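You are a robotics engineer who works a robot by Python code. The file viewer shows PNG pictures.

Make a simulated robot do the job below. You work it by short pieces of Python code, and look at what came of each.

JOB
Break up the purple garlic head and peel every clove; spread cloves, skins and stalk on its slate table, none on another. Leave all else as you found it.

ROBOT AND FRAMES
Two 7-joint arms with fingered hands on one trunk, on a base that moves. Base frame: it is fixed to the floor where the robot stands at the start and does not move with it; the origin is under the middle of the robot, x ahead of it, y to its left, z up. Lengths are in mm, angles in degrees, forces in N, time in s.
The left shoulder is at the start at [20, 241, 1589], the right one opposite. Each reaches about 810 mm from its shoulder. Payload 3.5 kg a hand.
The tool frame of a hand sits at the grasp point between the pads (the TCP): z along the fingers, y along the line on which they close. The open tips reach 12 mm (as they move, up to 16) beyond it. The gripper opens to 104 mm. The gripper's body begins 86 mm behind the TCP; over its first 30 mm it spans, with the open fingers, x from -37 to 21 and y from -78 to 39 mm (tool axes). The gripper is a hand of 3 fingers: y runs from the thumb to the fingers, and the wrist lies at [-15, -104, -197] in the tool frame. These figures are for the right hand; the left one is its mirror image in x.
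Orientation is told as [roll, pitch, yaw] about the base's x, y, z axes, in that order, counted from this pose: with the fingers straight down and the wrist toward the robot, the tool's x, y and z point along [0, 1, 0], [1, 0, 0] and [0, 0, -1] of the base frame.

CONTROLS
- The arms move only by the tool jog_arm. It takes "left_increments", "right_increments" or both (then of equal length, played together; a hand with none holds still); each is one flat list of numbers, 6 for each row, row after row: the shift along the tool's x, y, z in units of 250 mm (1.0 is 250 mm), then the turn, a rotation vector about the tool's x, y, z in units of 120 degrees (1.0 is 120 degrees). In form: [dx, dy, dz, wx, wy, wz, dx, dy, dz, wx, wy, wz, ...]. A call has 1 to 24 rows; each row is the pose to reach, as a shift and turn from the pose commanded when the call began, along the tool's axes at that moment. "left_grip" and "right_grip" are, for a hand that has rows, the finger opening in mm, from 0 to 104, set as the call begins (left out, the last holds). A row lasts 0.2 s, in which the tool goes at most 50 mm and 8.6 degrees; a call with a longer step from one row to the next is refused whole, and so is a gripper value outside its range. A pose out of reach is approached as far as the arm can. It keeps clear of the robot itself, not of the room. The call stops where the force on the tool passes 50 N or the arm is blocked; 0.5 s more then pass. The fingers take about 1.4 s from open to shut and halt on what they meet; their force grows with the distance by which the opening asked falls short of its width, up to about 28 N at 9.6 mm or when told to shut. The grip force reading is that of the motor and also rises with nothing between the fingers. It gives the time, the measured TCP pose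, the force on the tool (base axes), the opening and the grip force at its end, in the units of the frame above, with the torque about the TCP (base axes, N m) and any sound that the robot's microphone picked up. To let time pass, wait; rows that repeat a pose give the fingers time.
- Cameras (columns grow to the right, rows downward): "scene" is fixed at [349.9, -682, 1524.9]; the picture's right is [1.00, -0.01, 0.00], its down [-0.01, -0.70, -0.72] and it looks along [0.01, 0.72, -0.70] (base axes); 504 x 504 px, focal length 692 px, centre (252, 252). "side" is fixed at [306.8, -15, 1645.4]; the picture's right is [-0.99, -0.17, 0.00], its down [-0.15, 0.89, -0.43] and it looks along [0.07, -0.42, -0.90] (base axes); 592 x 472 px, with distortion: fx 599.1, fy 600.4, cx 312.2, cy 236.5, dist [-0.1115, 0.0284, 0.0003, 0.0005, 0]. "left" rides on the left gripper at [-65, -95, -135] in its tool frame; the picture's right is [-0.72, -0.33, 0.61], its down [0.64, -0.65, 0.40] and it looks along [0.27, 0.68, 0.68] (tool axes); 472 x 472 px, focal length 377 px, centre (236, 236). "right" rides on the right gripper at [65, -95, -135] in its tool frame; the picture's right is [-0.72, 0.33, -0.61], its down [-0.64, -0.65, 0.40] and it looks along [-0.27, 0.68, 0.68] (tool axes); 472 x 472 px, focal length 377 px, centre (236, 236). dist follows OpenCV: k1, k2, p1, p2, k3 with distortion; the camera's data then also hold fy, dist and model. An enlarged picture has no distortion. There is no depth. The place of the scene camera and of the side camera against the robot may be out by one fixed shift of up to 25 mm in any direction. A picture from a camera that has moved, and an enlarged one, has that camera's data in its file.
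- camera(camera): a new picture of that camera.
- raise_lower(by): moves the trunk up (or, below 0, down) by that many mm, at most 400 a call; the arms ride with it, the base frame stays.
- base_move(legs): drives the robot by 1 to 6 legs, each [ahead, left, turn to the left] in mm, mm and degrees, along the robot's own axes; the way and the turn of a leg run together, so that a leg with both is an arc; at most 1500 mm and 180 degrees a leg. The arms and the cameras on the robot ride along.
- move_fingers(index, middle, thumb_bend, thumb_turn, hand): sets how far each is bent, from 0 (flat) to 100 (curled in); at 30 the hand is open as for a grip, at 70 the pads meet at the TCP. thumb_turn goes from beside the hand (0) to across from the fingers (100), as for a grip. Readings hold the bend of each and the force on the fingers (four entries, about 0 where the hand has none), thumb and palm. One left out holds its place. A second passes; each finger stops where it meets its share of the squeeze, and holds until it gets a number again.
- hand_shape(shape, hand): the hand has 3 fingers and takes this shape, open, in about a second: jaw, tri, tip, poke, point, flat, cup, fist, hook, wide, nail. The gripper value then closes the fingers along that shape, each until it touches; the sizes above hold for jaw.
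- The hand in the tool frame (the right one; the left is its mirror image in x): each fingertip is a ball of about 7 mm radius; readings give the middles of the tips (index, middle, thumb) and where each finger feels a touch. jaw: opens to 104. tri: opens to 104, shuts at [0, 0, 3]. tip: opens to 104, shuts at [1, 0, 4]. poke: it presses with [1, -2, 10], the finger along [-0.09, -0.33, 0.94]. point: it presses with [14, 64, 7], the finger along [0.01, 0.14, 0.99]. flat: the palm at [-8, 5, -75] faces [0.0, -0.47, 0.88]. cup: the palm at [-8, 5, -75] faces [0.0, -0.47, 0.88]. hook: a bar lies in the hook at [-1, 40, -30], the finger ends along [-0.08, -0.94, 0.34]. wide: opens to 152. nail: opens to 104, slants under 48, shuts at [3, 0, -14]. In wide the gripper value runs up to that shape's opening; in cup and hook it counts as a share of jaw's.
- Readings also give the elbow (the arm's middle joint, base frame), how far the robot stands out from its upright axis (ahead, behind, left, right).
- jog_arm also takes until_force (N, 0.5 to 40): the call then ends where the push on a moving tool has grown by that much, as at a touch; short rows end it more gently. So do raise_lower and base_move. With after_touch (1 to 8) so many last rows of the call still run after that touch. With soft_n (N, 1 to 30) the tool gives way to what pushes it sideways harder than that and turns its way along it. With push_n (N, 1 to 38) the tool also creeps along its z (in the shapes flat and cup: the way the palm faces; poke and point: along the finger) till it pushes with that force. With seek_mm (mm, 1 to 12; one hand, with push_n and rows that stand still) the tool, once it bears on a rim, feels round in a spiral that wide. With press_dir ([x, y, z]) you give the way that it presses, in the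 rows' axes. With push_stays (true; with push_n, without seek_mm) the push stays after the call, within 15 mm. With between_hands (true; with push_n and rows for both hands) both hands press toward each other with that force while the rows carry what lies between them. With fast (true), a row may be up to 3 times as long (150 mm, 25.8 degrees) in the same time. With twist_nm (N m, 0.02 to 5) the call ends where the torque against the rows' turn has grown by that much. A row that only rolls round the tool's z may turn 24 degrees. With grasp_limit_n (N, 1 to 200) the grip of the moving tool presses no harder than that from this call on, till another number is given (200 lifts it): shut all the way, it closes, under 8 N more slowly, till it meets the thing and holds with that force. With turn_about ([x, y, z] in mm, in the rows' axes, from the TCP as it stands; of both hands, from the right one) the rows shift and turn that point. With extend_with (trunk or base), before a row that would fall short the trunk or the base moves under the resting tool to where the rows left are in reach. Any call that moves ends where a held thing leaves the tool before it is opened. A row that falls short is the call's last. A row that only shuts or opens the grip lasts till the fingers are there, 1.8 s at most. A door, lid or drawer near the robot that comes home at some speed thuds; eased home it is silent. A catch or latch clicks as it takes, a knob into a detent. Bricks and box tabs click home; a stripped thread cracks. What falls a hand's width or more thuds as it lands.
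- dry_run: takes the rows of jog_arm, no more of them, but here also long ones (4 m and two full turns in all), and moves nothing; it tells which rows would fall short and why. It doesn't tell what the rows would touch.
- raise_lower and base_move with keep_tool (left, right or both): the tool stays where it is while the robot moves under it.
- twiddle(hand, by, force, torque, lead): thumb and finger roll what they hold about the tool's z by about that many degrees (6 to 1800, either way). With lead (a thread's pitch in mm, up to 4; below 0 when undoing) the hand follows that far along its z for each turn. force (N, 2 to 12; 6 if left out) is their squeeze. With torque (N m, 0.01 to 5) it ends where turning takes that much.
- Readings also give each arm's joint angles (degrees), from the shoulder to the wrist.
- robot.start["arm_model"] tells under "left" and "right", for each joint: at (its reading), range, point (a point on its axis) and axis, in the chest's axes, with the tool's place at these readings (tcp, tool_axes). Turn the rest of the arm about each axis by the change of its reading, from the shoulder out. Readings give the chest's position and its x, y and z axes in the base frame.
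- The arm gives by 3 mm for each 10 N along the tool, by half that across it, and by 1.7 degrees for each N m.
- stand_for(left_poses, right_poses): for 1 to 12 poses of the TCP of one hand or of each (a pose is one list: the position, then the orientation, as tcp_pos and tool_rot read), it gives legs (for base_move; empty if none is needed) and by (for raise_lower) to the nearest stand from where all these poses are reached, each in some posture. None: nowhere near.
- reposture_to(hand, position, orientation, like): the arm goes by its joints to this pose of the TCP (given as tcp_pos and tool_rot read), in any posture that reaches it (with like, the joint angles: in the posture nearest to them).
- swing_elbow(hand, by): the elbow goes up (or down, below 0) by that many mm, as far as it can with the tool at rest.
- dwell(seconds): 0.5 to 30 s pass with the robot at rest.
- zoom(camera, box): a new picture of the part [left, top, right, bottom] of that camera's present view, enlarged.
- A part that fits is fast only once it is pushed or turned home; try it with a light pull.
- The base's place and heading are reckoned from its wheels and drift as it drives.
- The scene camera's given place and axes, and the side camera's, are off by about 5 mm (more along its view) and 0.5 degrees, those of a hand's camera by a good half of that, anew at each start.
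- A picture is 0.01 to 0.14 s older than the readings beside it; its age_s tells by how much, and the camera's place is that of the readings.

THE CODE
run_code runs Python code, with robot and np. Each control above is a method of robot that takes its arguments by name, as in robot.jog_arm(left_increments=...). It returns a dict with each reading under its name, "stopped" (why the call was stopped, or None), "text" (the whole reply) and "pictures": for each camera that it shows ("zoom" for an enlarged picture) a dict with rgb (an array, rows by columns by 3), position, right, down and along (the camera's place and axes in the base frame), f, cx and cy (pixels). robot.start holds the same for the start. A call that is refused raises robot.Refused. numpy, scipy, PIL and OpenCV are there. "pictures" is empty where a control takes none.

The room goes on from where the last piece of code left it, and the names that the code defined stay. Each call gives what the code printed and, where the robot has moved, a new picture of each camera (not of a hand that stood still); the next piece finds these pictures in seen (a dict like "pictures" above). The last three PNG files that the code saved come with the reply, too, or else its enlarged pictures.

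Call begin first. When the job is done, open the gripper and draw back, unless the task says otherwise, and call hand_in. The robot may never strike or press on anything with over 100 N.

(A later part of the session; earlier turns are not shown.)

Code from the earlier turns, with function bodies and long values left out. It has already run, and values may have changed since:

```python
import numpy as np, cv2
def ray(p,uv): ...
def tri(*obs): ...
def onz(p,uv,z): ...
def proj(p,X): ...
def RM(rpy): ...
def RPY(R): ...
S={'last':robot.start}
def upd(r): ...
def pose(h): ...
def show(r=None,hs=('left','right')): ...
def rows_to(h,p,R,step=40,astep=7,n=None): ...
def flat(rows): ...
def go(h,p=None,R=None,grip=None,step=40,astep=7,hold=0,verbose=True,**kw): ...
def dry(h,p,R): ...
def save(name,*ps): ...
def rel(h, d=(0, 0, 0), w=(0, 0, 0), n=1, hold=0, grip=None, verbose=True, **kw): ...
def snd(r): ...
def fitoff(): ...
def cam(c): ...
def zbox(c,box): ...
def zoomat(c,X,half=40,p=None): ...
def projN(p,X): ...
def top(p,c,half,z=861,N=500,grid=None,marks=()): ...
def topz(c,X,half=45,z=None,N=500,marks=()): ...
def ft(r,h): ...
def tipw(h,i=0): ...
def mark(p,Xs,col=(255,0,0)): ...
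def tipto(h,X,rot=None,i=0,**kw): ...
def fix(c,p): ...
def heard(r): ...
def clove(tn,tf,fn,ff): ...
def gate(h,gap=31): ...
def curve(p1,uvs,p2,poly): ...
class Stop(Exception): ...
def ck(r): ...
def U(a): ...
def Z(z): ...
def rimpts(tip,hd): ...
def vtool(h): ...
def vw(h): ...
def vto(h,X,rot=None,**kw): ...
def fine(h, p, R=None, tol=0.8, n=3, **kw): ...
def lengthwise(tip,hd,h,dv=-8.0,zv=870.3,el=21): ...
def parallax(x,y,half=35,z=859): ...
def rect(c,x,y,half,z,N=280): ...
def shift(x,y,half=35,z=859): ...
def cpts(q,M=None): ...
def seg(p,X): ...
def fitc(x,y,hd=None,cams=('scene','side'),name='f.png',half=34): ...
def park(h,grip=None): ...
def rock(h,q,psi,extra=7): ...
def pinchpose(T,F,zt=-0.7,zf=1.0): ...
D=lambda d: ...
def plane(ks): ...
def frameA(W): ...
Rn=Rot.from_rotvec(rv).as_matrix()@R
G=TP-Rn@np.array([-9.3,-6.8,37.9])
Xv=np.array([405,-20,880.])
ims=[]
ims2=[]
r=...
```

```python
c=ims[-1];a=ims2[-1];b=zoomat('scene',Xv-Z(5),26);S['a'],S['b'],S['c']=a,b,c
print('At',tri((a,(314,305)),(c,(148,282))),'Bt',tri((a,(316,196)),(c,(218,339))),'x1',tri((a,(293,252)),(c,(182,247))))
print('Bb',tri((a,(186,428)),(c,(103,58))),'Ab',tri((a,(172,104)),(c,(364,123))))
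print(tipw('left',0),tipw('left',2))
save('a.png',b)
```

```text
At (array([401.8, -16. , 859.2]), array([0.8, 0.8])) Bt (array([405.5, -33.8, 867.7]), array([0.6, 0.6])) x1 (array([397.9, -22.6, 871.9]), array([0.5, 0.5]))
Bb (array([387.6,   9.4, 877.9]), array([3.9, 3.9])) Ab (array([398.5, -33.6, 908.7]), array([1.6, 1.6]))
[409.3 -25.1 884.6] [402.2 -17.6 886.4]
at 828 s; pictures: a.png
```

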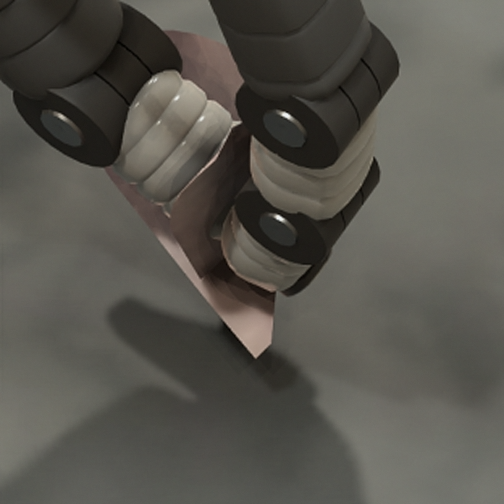

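```python
print(S['last']['left_bend'])
r=upd(robot.move_fingers(hand='left',index=66,thumb_bend=71));show(r,'left');ft(r,'left');print(r['left_bend'])
r=rel('left',hold=1,grasp_limit_n=200)
ims=[];ims2=[]
for i in range(3):
    r=rel('left',Z(-4),n=4,hold=1,until_force=16);ft(r,'left');print(heard(r))
    ims.append(zoomat('right',Xv-Z(5),30));ims2.append(zoomat('left',Xv,90))
    if r['left_wrist_force'][2]>26:break
save('a.png',*ims);save('b.png',*ims2)
```

```text
[70.0, 0.0, 75.0, 100.0]
t 828.7 stopped None {}
  left p [403.5, -17.1, 887.9] rot [8.1, -17.2, -31.4] F [0.7, 1.1, 7.8] T [0.0, 0.05, -0.02] open 9.9 gf 4.6 ff [0.0, 0.0, 0.0, 0.0, 8.9, 0.0]
   tips [[-6.3, 12.7, 1.4], [11.2, 105.6, -20.8], [1.7, -9.5, 2.6]] touch [None, None, [-1.4, -10.2, 9.6]]
[67.0, 0.0, 67.0, 100.0]
t 829.2 stopped None {}
  left p [403.6, -16.9, 887.8] rot [8.1, -17.2, -31.4] F [1.4, 1.4, 6.7] T [0.03, 0.05, -0.02] open 9.4 gf 4.3 ff [0.0, 0.0, 0.1, 0.1, 8.6, 0.0]
t 830.7 stopped None {}
  left p [404.3, -16.9, 879.8] rot [8.1, -16.9, -31.5] F [0.3, -0.5, -0.3] T [0.01, 0.04, -0.02] open 14.6 gf 0.0 ff [0.0, 0.0, 0.0, 0.0, 0.1, 0.0]
   tips [[-6.3, 12.7, 1.4], [11.2, 105.6, -20.8], [1.2, -15.3, 4.1]] touch None
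None
t 832.3 stopped None {}
  left p [403.9, -16.4, 877.8] rot [8.2, -17.1, -31.6] F [-0.1, -0.8, 3.4] T [0.0, 0.01, -0.01] open 14.2 gf 1.7 ff [0.0, 0.1, 0.0, 0.0, 2.4, 0.0]
   tips [[-6.1, 12.4, 4.2], [11.2, 105.6, -20.8], [0.6, -15.4, 2.1]] touch [None, None, [-2.4, -18.8, 13.5]]
None
t 833.8 stopped None {}
  left p [404.1, -17.4, 878.7] rot [8.0, -17.0, -31.5] F [-0.9, -0.3, 11.7] T [0.09, 0.17, 0.0] open 14.5 gf 5.4 ff [0.0, 0.1, 0.0, 0.0, 11.4, 0.0]
   tips [[-6.1, 12.4, 4.2], [11.2, 105.6, -20.8], [2.7, -16.6, 3.3]] touch [None, None, [-1.8, -18.5, 13.1]]
None
at 834 s; pictures: scene, left, side, a.png, b.png
```

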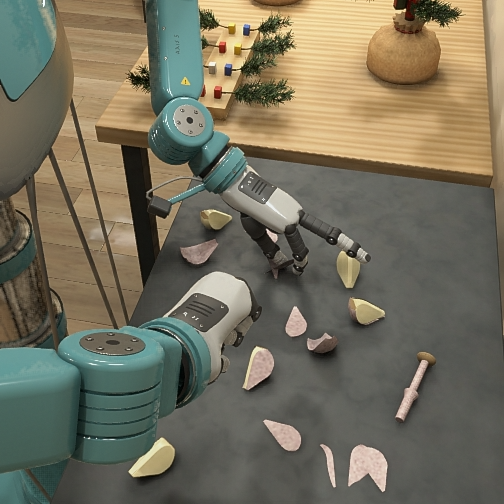

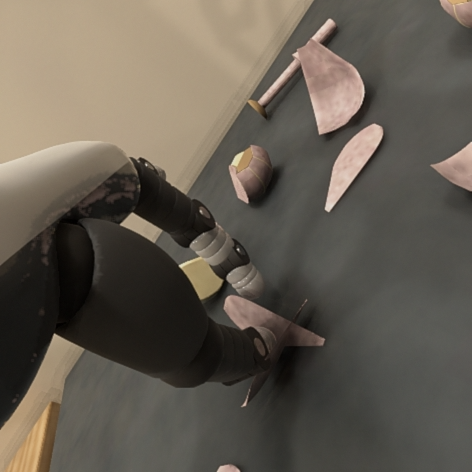

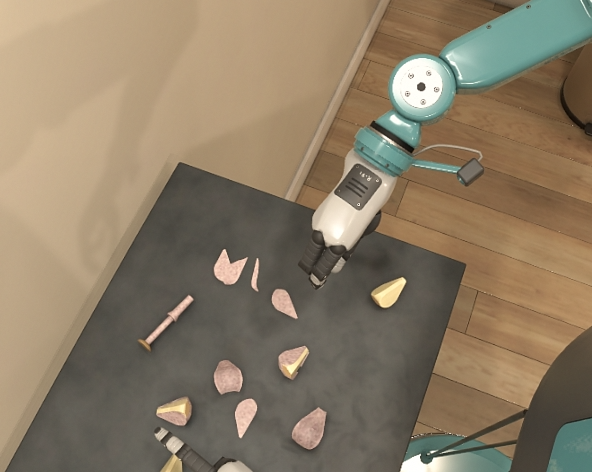

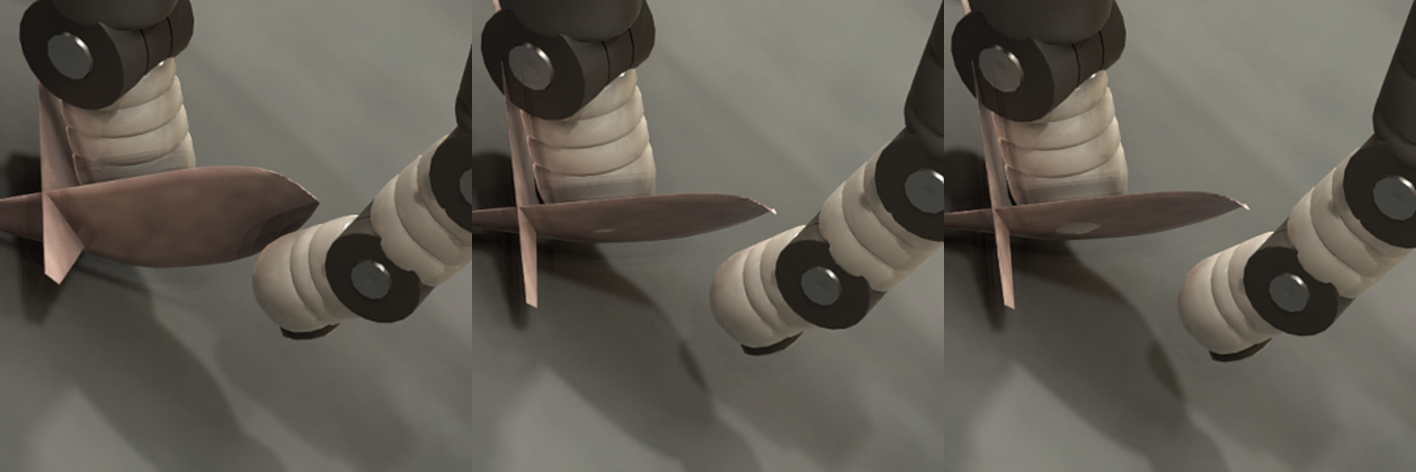

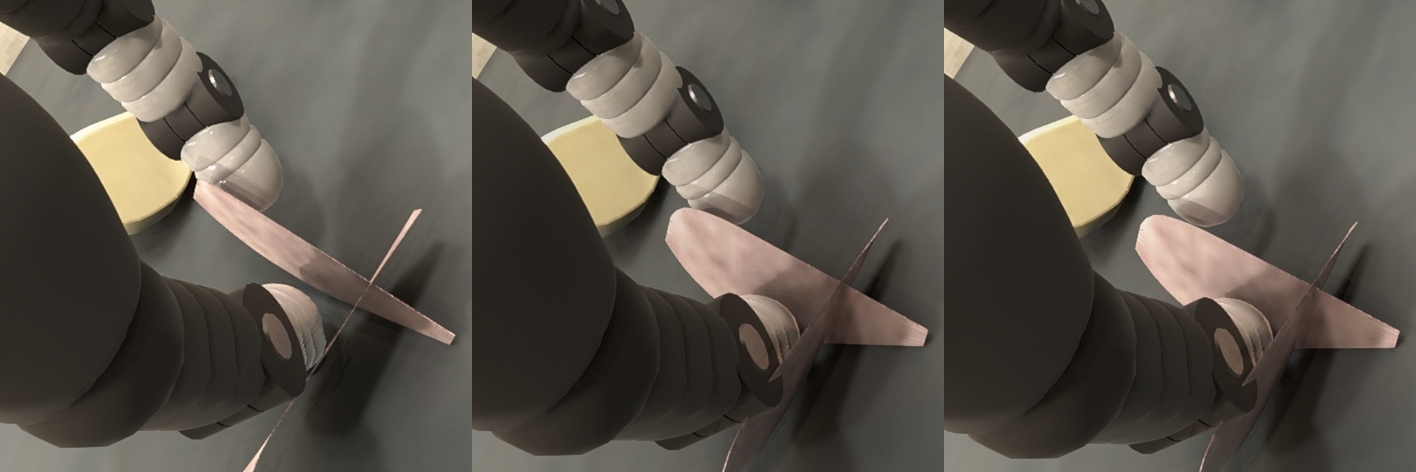

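```python
ck(rel('left',Z(6),n=3))
ck(rel('left',(-3,3,40),n=8))
r=upd(robot.hand_shape(shape='tip',hand='left'))
ck(go('left',[340,110,1030],[0,0,-20],verbose=False))
park('right',grip=14)
save('a.png',zoomat('scene',[385,-15,870],34))
q,T,F=fitc(356,-182,230,half=26)
```

```text
t 837.0 stopped None {}
  left p [403.6, -16.3, 879.2] rot [8.1, -17.1, -31.4] F [0.9, -0.7, 3.0] T [0.01, 0.02, -0.02] open 17.8 gf 1.1 ff [0.0, 0.0, 0.0, 0.0, 2.7, 0.0]
t 839.1 stopped None {}
  left p [400.9, -13.4, 917.9] rot [8.2, -16.9, -31.6] F [0.0, 0.4, 0.6] T [0.02, 0.0, 0.0] open 23.3 gf 0.1 ff [0.0, 0.0, 0.0, 0.1, 0.0, 0.0]
pivot 356.5 -181.3 hd 240.1 pitch 2.5 dz 0.8 rms 1.73 tip [ 342.2 -206.2  865. ] foot [ 364.3 -167.7  885.6]
at 844 s; pictures: scene, right, left, side, a.png, f.png
```

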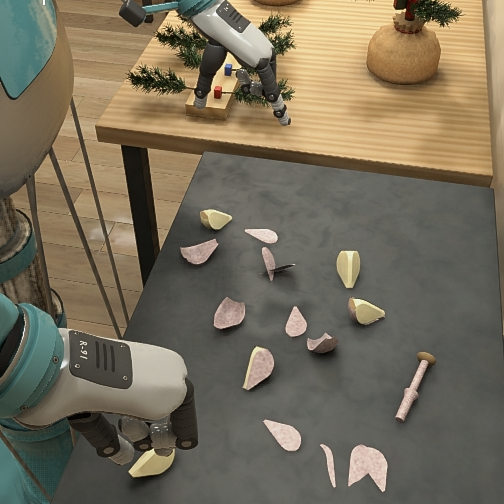

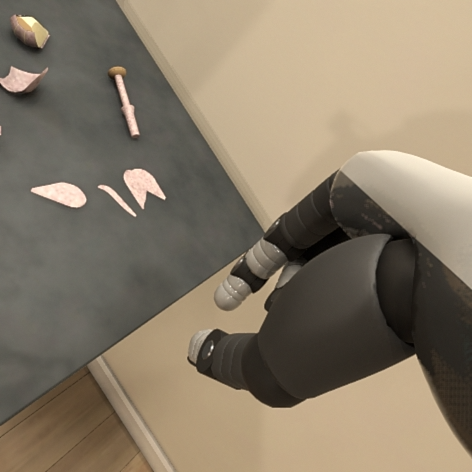

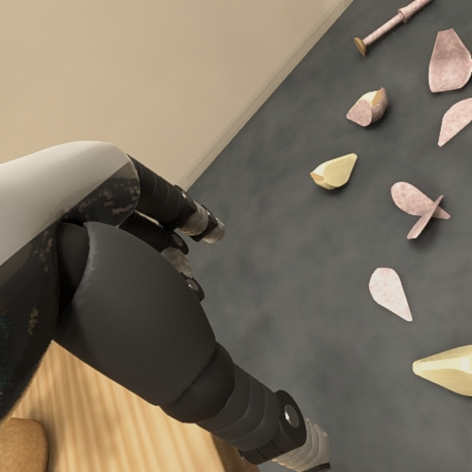

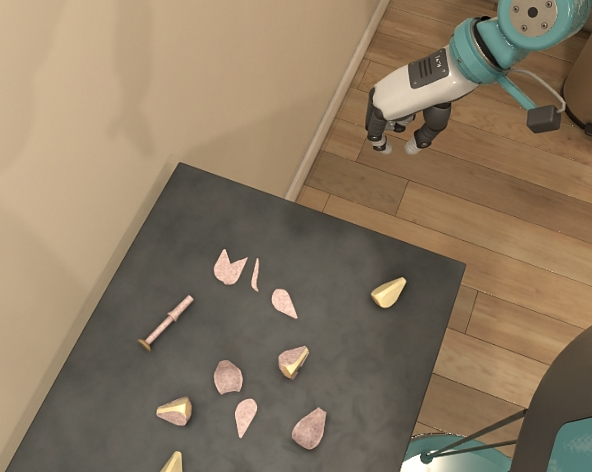

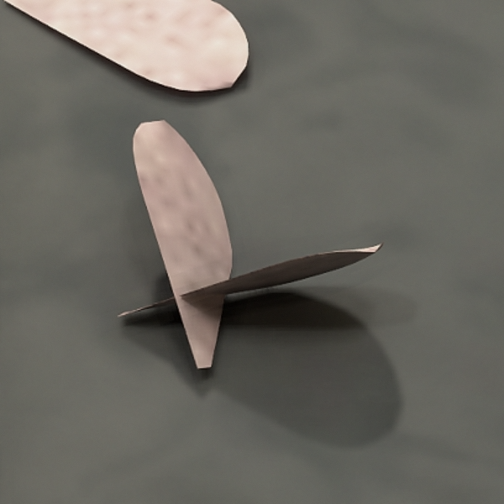

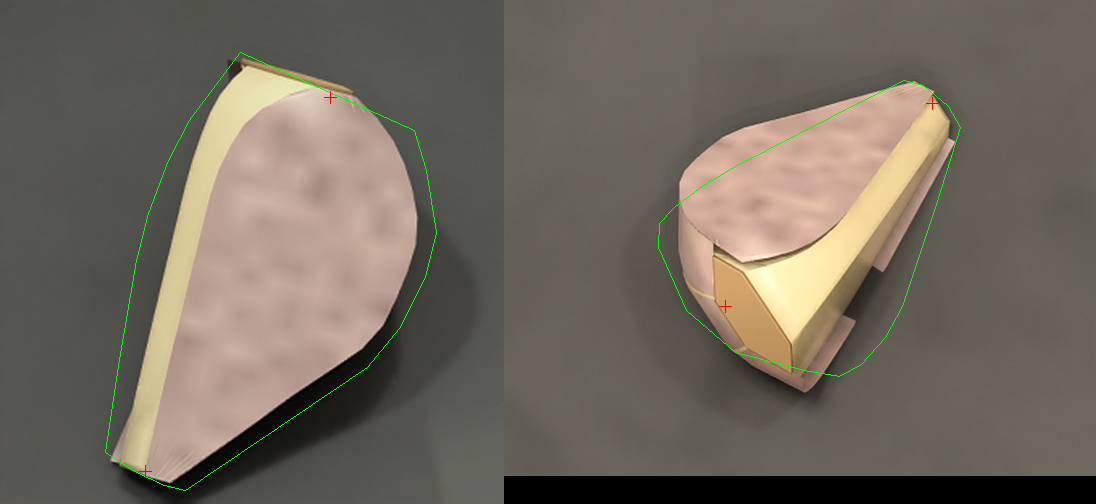

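```python
import time, inspect
a=cam('scene');b=cam('side')
save('a.png',top(a,[430,-130,0],260,N=800),top(b,[430,-130,0],260,N=800))
save('b.png',zoomat('scene',[356,-182,873],34),zoomat('side',[356,-182,873],34),zoomat('scene',[495,-98,873],34))
save('c.png',zoomat('side',[495,-98,873],34),zoomat('scene',[378,-15,873],34),zoomat('side',[455,-302,862],60))
print(robot.start.keys())
```

```text
dict_keys(['stopped', 'text', 't', 'left_tcp_pos', 'left_tool_rot', 'left_wrist_force', 'left_ft_torque', 'left_opening', 'left_grip_force', 'left_shape', 'left_bend', 'left_finger forces', 'left_fingertips', 'left_joint angles', 'left_elbow', 'right_tcp_pos', 'right_tool_rot', 'right_wrist_force', 'right_ft_torque', 'right_opening', 'right_grip_force', 'right_shape', 'right_bend', 'right_finger forces', 'right_fingertips', 'right_joint angles', 'right_elbow', 'trunk travel left (down, up)', 'robot x, y, heading', 'stands out', 'chest position', 'chest axes', 'pictures', 'arm_model'])
at 849 s; pictures: a.png, b.png, c.png
```

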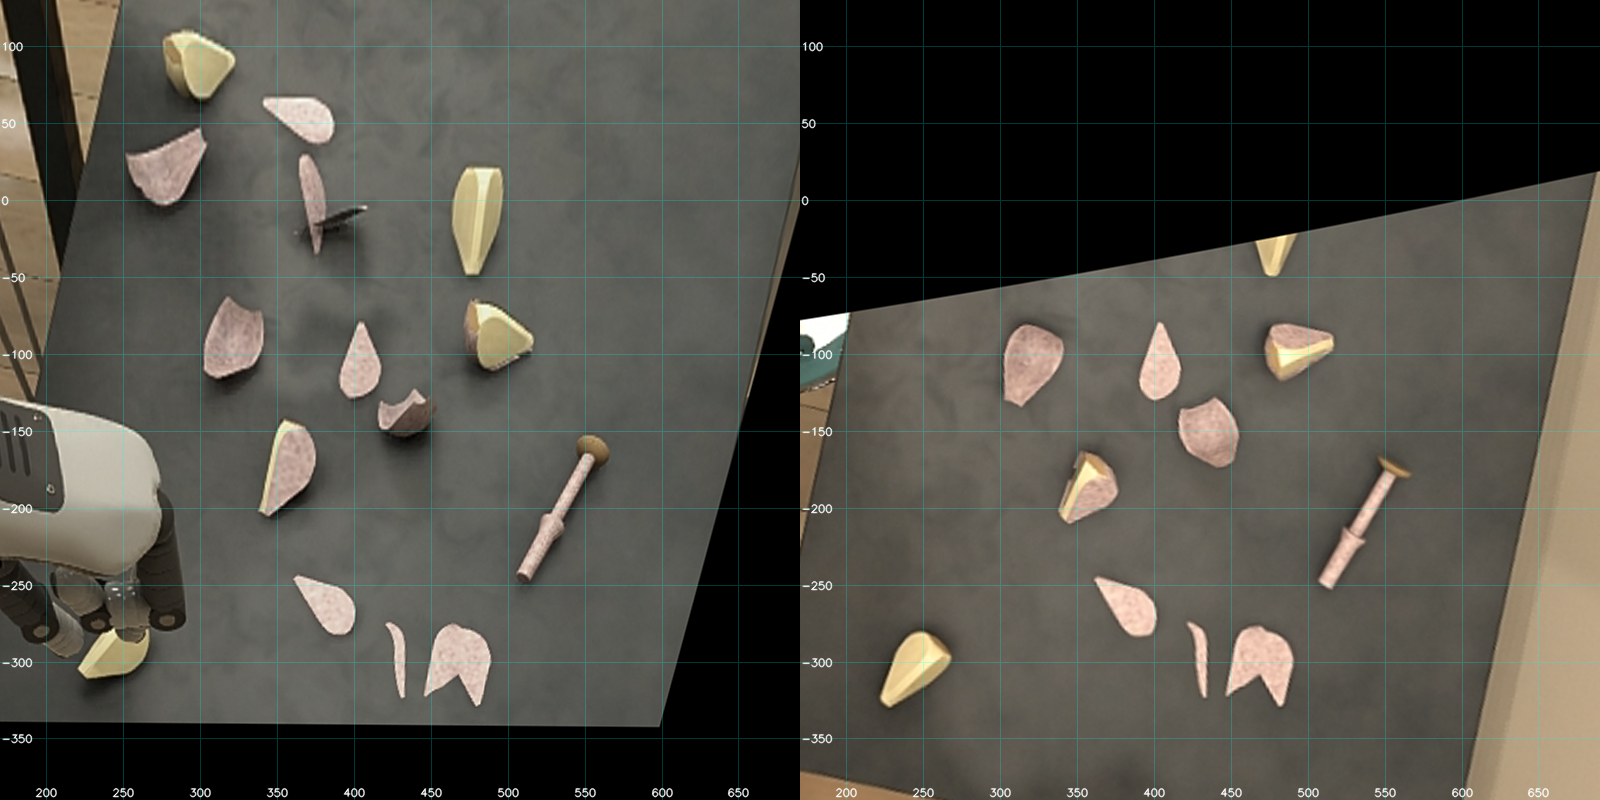

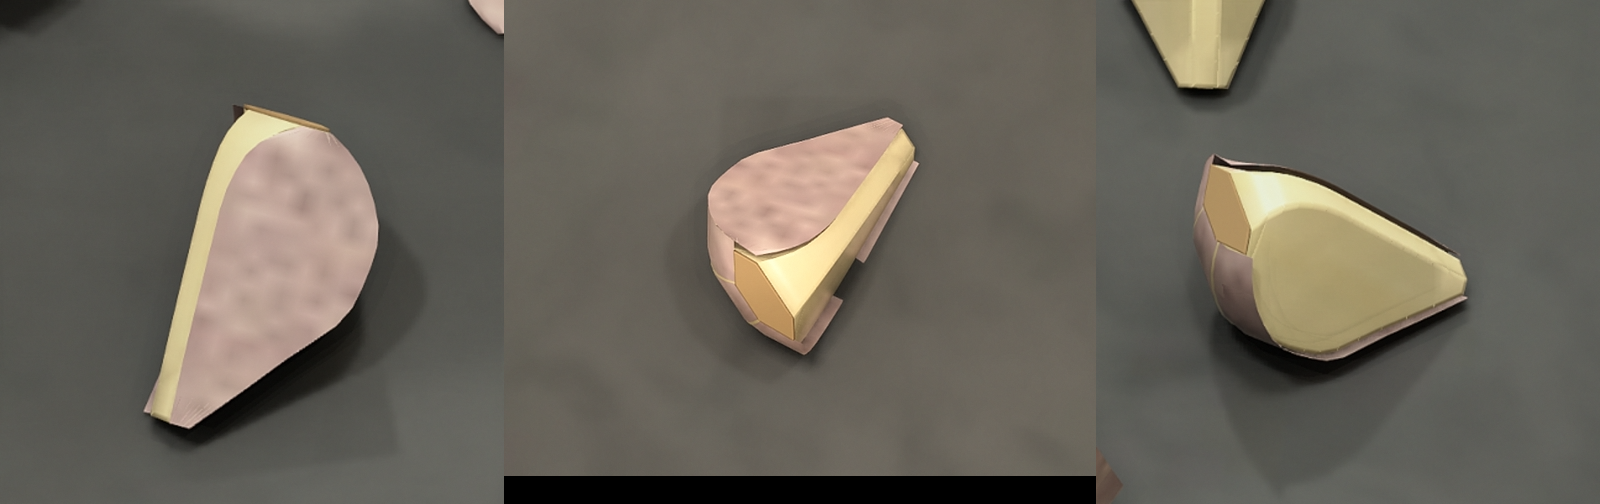

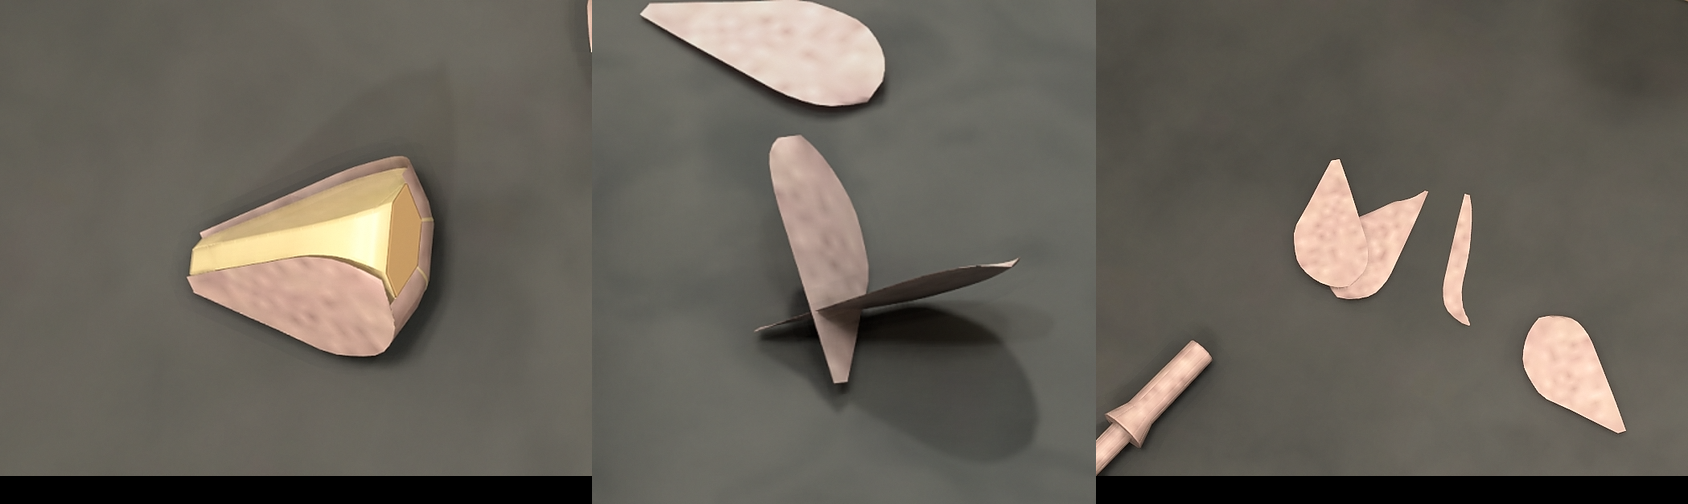

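```python
q,T,F=fitc(495,-98,5)
q1=q.copy()
D=lambda q,d:np.array([q[0],q[1],0])-U(q[2])*(d-29)
print(D(q,35))
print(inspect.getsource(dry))
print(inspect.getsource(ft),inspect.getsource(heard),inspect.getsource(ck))
dry('right',D(q,35)+Z(878),[0,0,q[2]+90])
```

```text
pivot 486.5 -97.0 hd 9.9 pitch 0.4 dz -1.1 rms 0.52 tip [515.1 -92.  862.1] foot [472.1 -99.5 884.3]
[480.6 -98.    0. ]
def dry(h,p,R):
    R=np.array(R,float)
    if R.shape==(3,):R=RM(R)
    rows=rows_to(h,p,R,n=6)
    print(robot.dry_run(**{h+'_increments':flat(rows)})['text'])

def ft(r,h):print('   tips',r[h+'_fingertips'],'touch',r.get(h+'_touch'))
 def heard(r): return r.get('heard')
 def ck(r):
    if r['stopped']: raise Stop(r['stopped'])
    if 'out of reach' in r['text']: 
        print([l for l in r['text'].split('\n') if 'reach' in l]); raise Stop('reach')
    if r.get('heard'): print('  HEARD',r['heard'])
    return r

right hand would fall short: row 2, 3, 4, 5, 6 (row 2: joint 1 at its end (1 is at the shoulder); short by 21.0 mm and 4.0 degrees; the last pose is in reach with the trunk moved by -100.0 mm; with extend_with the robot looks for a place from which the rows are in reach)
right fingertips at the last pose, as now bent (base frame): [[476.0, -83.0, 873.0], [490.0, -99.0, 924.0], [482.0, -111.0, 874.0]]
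at 852 s; pictures: scene, side, f.png
```

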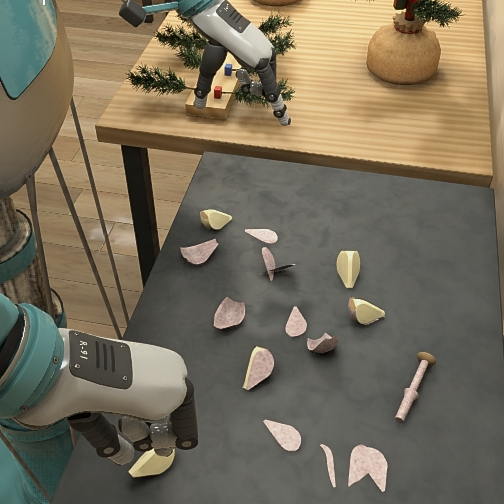

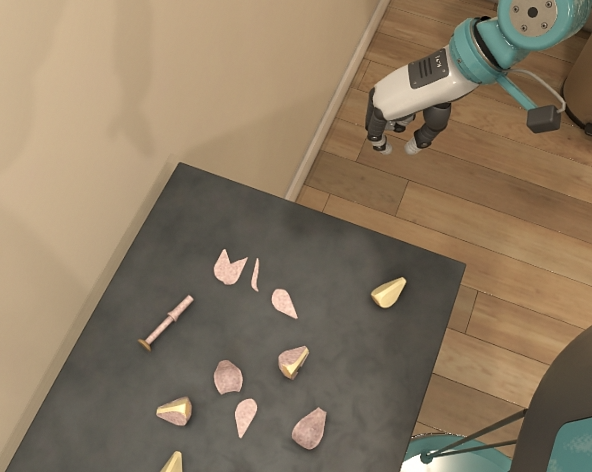

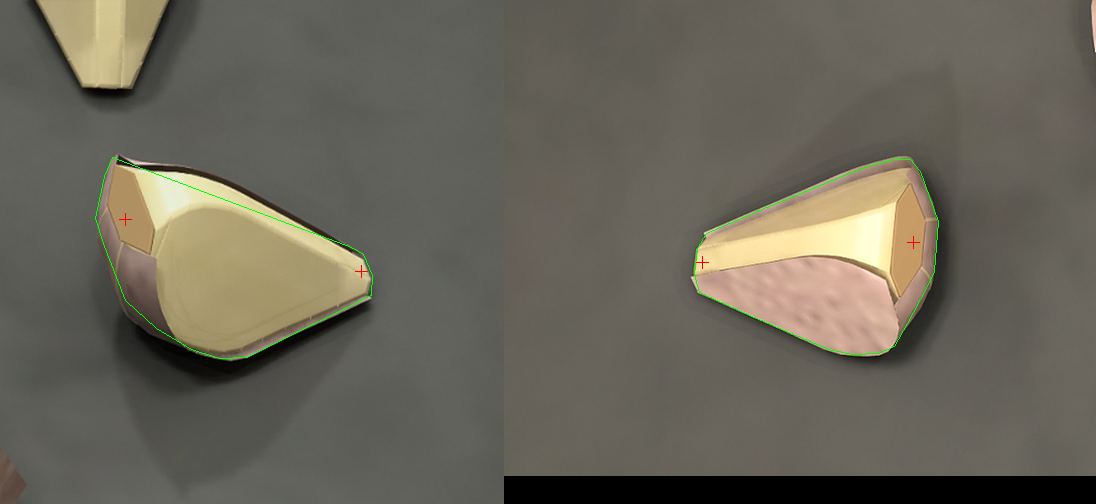

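```python
upd(robot.hand_shape(shape='jaw',hand='left'))
P=D(q1,31)
dry('left',P+Z(880),[0,0,q1[2]-90])
ck(go('left',P+Z(960),[0,0,q1[2]-90],grip=46))
ck(go('left',P+Z(905),step=10,hold=1,until_force=3));r=fine('left',P+Z(905));ft(r,'left')
save('a.png',zoomat('left',P+Z(878),110),zoomat('scene',P+Z(885),50),zoomat('side',P+Z(885),50))
```

```text
left hand would fall short: row 6 (row 6: the arm is stretched; short by 34.0 mm and 7.0 degrees; the last pose is in reach with the trunk moved by -150.0 mm; with extend_with the robot looks for a place from which the rows are in reach)
left fingertips at the last pose, as now bent (base frame): [[489.0, -150.0, 875.0], [505.0, -146.0, 875.0], [475.0, -37.0, 878.0]]
t 857.5 stopped None {}
  left p [485.5, -95.6, 958.1] rot [-0.1, 0.0, -80.1] F [-0.5, 0.4, 0.4] T [-0.02, 0.02, 0.04] open 46.6 gf 0.2 ff [0.0, 0.1, 0.1, 0.0, 0.0, 0.1]
t 858.4 stopped None {}
  left p [482.8, -94.5, 950.8] rot [0.0, 0.0, -80.0] F [-0.1, -0.6, 0.8] T [-0.03, 0.0, 0.01] open 46.6 gf 0.1 ff [0.1, 0.1, 0.0, 0.0, 0.0, 0.0]
['left hand out of reach, approached as far as the arm can: row 2 (row 2: the arm is stretched; short by 9.0 mm and 0.0 degrees)']
Traceback (most recent call last):
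  File "code207", line 5, in <module>
    ck(go('left',P+Z(905),step=10,hold=1,until_force=3));r=fine('left',P+Z(905));ft(r,'left')
    ~~^^^^^^^^^^^^^^^^^^^^^^^^^^^^^^^^^^^^^^^^^^^^^^^^^^
  File "code121", line 5, in ck
    print([l for l in r['text'].split('\n') if 'reach' in l]); raise Stop('reach')
                                                               ^^^^^^^^^^^^^^^^^^^
Stop: reach
at 858 s; pictures: scene, left, side
```

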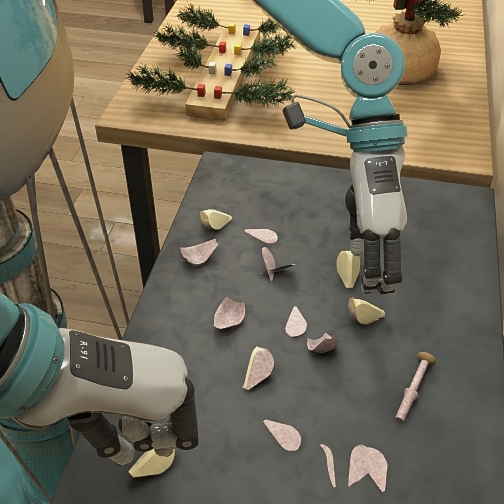

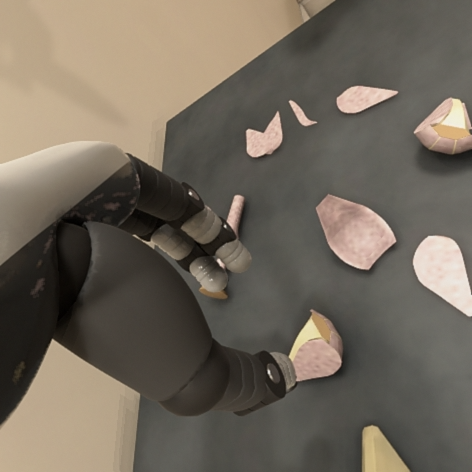

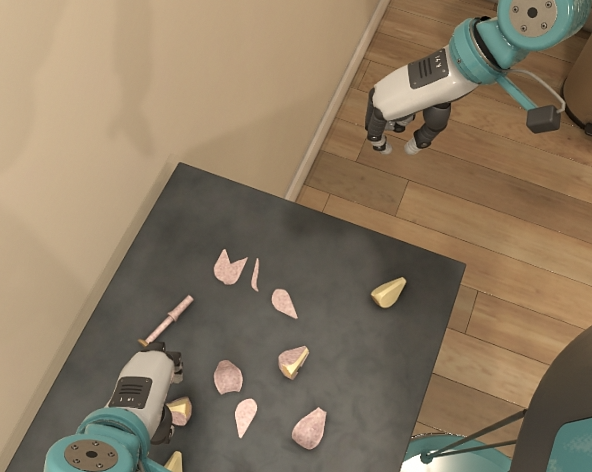

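```python
def dry2(h,p,R):
    R=np.array(R,float)
    if R.shape==(3,):R_=RM(R)
    else:R_=R
    rows=rows_to(h,p,R_,n=6)
    t=robot.dry_run(**{h+'_increments':flat(rows)})['text'].split('\n')[0]
    print(h,np.round(p),R if R.shape==(3,) else '',t[:170])
for rot in ([0,0,70],[0,0,80],[0,0,90],[-10,0,100],[10,0,100],[0,10,100],[0,-10,100],[-20,0,100]): dry2('right',P+Z(878),rot)
for rot in ([15,0,-80],[25,0,-80],[35,0,-80],[15,-10,-80],[25,-10,-80]): dry2('left',P+Z(878),rot)
print(S['last']['stands out'],S['last']['trunk travel left (down, up)'],S['last']['chest position'])
```

```text
right [485. -97. 878.] [ 0.  0. 70.] right hand would fall short: row 2, 3, 4, 5, 6 (row 2: joint 1 at its end (1 is at the shoulder); short by 24.0 mm and 3.0 degrees; another posture of the arm reaches the
right [485. -97. 878.] [ 0.  0. 80.] right hand would fall short: row 2, 3, 4, 5, 6 (row 2: joint 1 at its end (1 is at the shoulder); short by 24.0 mm and 4.0 degrees; another posture of the arm reaches the
right [485. -97. 878.] [ 0.  0. 90.] right hand would fall short: row 2, 3, 4, 5, 6 (row 2: joint 1 at its end (1 is at the shoulder); short by 22.0 mm and 4.0 degrees; the last pose is in reach with the tru
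right [485. -97. 878.] [-10.   0. 100.] right hand would fall short: row 2, 3, 4, 5, 6 (row 2: joint 1 at its end (1 is at the shoulder); short by 24.0 mm and 5.0 degrees; another posture of the arm reaches the
right [485. -97. 878.] [ 10.   0. 100.] right hand would fall short: row 2, 3, 4, 5, 6 (row 2: joint 1 at its end (1 is at the shoulder); short by 19.0 mm and 4.0 degrees; the last pose is in reach with the tru
right [485. -97. 878.] [  0.  10. 100.] right hand would fall short: row 2, 3, 4, 5, 6 (row 2: joint 1 at its end (1 is at the shoulder); short by 18.0 mm and 4.0 degrees; the last pose is in reach with the tru
right [485. -97. 878.] [  0. -10. 100.] right hand would fall short: row 2, 3, 4, 5, 6 (row 2: joint 1 at its end (1 is at the shoulder); short by 24.0 mm and 5.0 degrees; the last pose is in reach with the tru
right [485. -97. 878.] [-20.   0. 100.] right hand would fall short: row 2, 3, 4, 5, 6 (row 2: joint 1 at its end (1 is at the shoulder); short by 30.0 mm and 6.0 degrees; another posture of the arm reaches the
left [485. -97. 878.] [ 15.   0. -80.] left hand would fall short: row 4, 5, 6 (row 4: the arm is stretched; short by 13.0 mm and 2.0 degrees; the last pose is in reach with the trunk moved by -100.0 mm; with 
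left [485. -97. 878.] [ 25.   0. -80.] every row is in reach
left [485. -97. 878.] [ 35.   0. -80.] every row is in reach
left [485. -97. 878.] [ 15. -10. -80.] left hand would fall short: row 5, 6 (row 5: the arm is stretched; short by 9.0 mm and 2.0 degrees; the last pose is in reach with the trunk moved by -100.0 mm; with exte
left [485. -97. 878.] [ 25. -10. -80.] every row is in reach
[527.0, 240.0, 308.0, 592.0] [-524.0, 230.0] [6.1, -0.2, 1431.7]
at 858 s; pictures: scene, side
```

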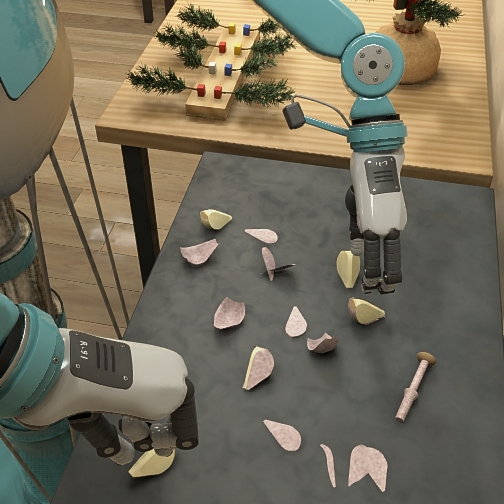

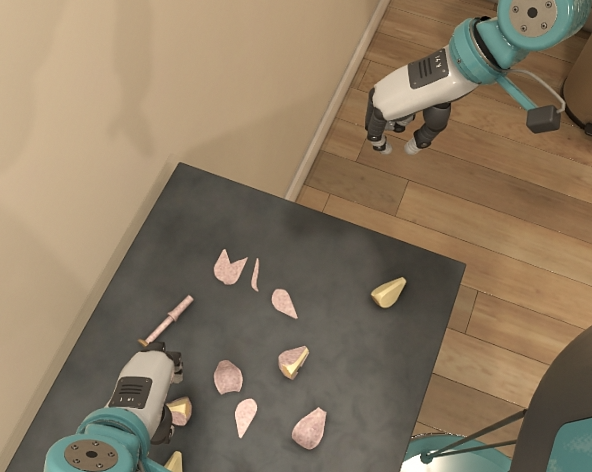

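```python
upd(robot.hand_shape(shape='tip',hand='left'))
rotL=[28,0,q1[2]-90]
ck(go('left',P+Z(945),rotL,grip=44,hold=4))
def ptool(h):
    t=np.array(S['last'][h+'_fingertips'],float);return (t[0]+t[2])/2
def pto(h,X,rot=None,**kw):
    p,R=pose(h)
    if rot is not None:R=RM(rot) if np.shape(rot)==(3,) else rot
    return go(h,np.array(X,float)-R@ptool(h),R,**kw)
def pw(h): return (tipw(h,0)+tipw(h,2))/2
ck(pto('left',P+Z(900),step=10,hold=1,until_force=3))
r=ck(pto('left',P+Z(879),step=4,hold=1,until_force=2));ft(r,'left');print(tipw('left',0),tipw('left',2),pw('left'))
save('a.png',zoomat('left',P+Z(878),90),zoomat('scene',P+Z(880),40),zoomat('side',P+Z(880),40))
```

```text
t 861.5 stopped None {}
  left p [486.0, -96.3, 944.1] rot [27.9, 0.3, -79.9] F [-0.1, -0.6, -0.1] T [0.01, 0.03, 0.0] open 43.8 gf 0.1 ff [0.1, 0.0, 0.1, 0.0, 0.1, 0.0]
t 863.6 stopped None {}
  left p [481.3, -99.1, 903.9] rot [27.8, 0.3, -79.9] F [-0.8, -0.5, -0.5] T [0.01, 0.01, -0.02] open 43.8 gf 0.1 ff [0.0, 0.0, 0.0, 0.0, 0.1, 0.0]
t 865.2 stopped None {}
  left p [483.3, -96.8, 881.7] rot [27.9, 0.3, -80.0] F [0.1, -0.7, 0.2] T [0.02, 0.02, 0.02] open 43.8 gf 0.0 ff [0.0, 0.0, 0.0, 0.1, 0.0, 0.1]
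   tips [[0.6, 29.0, 4.3], [8.8, -4.5, -46.4], [1.1, -29.8, 3.2]] touch None
[ 490.8 -124.9  878. ] [480.6 -67.  879.5] [485.7 -96.  878.8]
at 865 s; pictures: scene, left, side, a.png
```

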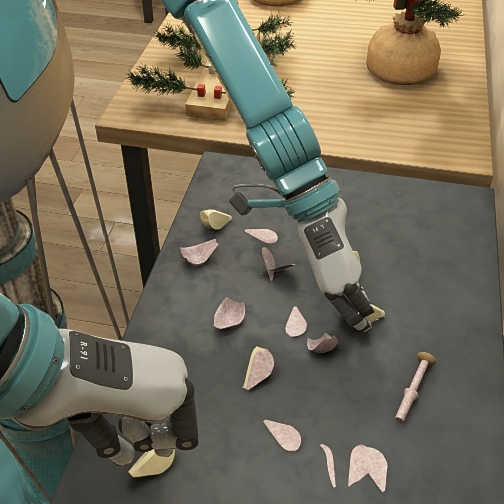

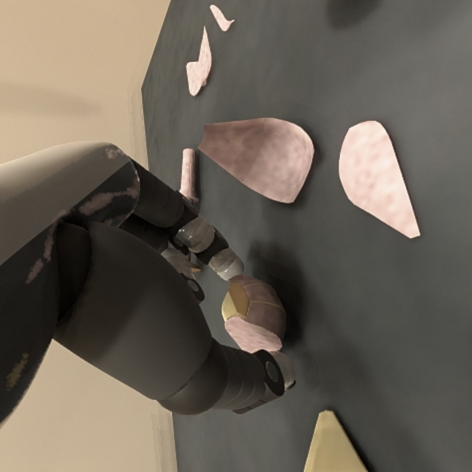

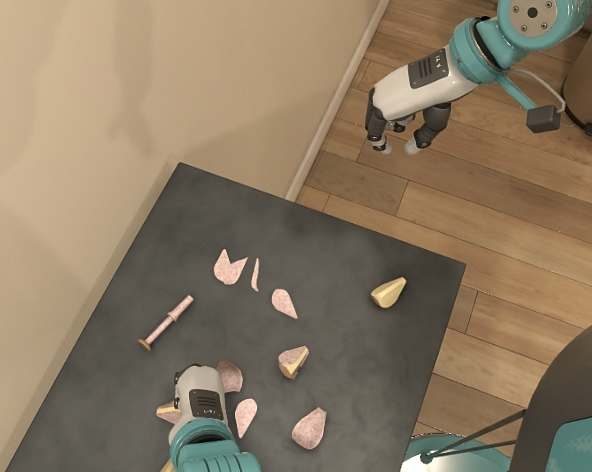

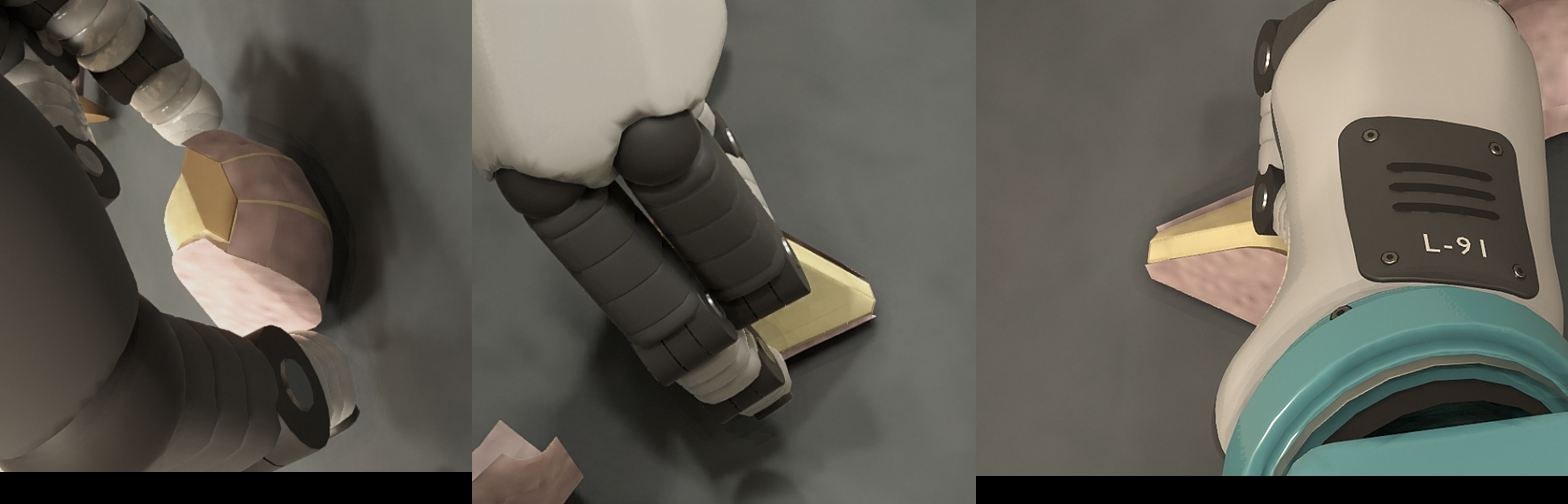

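```python
r=rel('left',hold=4,grip=12,grasp_limit_n=3);ft(r,'left');print(heard(r))
a=zoomat('left',P+Z(878),90)
save('a.png',a,zoomat('scene',P+Z(880),40),zoomat('side',P+Z(880),40))
```

```text
t 866.8 stopped None {'heard': 'pop'}
  left p [483.2, -96.8, 881.7] rot [27.9, 0.3, -79.9] F [0.3, 0.3, 2.0] T [0.01, -0.02, 0.0] open 19.3 gf 3.3 ff [2.6, 0.0, 0.0, 0.0, 3.2, 0.1]
   >> heard: pop
   tips [[-0.3, 15.9, 3.7], [9.2, -3.5, -53.2], [0.2, -17.0, 2.8]] touch [[-4.0, 11.7, 5.3], None, [-2.4, -12.5, 4.6]]
pop
at 867 s; pictures: scene, left, side, a.png
```

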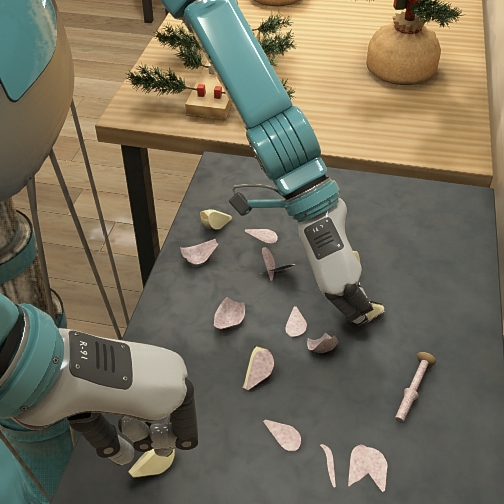

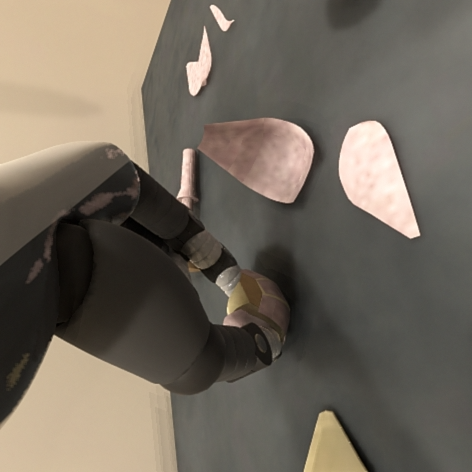

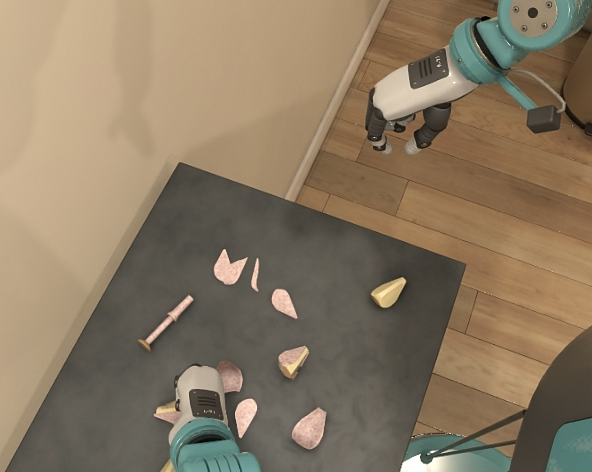

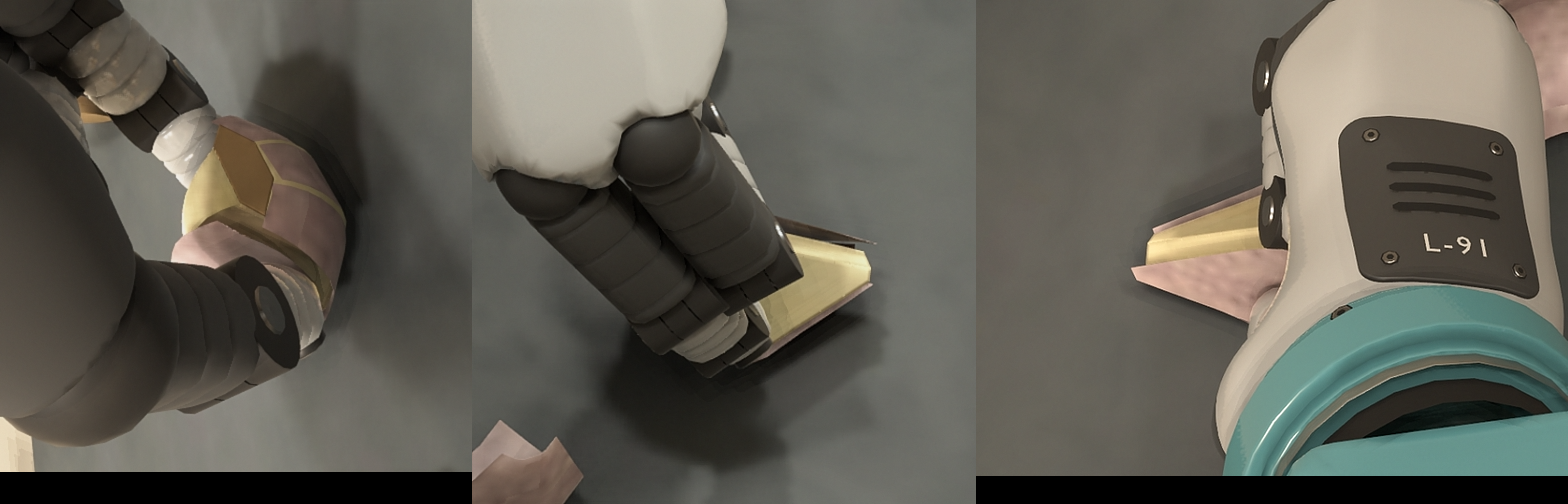

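```python
r=rel('left',hold=4,grip=50);print(heard(r))
ck(rel('left',[-12,0,45],n=5))
a=zoomat('left',P+Z(872),90)
ck(go('left',[380,60,1010],[0,0,-30]))
save('a.png',a,zoomat('scene',P+Z(872),40),zoomat('side',P+Z(872),40))
```

```text
t 869.2 stopped None {}
  left p [483.2, -97.8, 880.4] rot [27.9, 0.3, -79.9] F [-0.8, 0.0, 0.5] T [0.0, 0.01, 0.01] open 49.0 gf 0.0 ff [0.0, 0.0, 0.0, 0.0, 0.0, 0.0]
None
t 870.6 stopped None {}
  left p [468.8, -97.1, 925.1] rot [27.9, 0.3, -79.9] F [-0.4, -0.2, -1.1] T [0.01, -0.01, 0.01] open 49.0 gf 0.2 ff [0.0, 0.0, 0.0, 0.1, 0.0, 0.1]
t 872.8 stopped None {}
  left p [381.1, 60.1, 1009.5] rot [-0.2, -0.4, -30.5] F [0.1, 0.4, 0.1] T [0.02, -0.02, 0.01] open 49.0 gf 0.0 ff [0.1, 0.0, 0.0, 0.1, 0.0, 0.0]
at 873 s; pictures: scene, left, side, a.png
```

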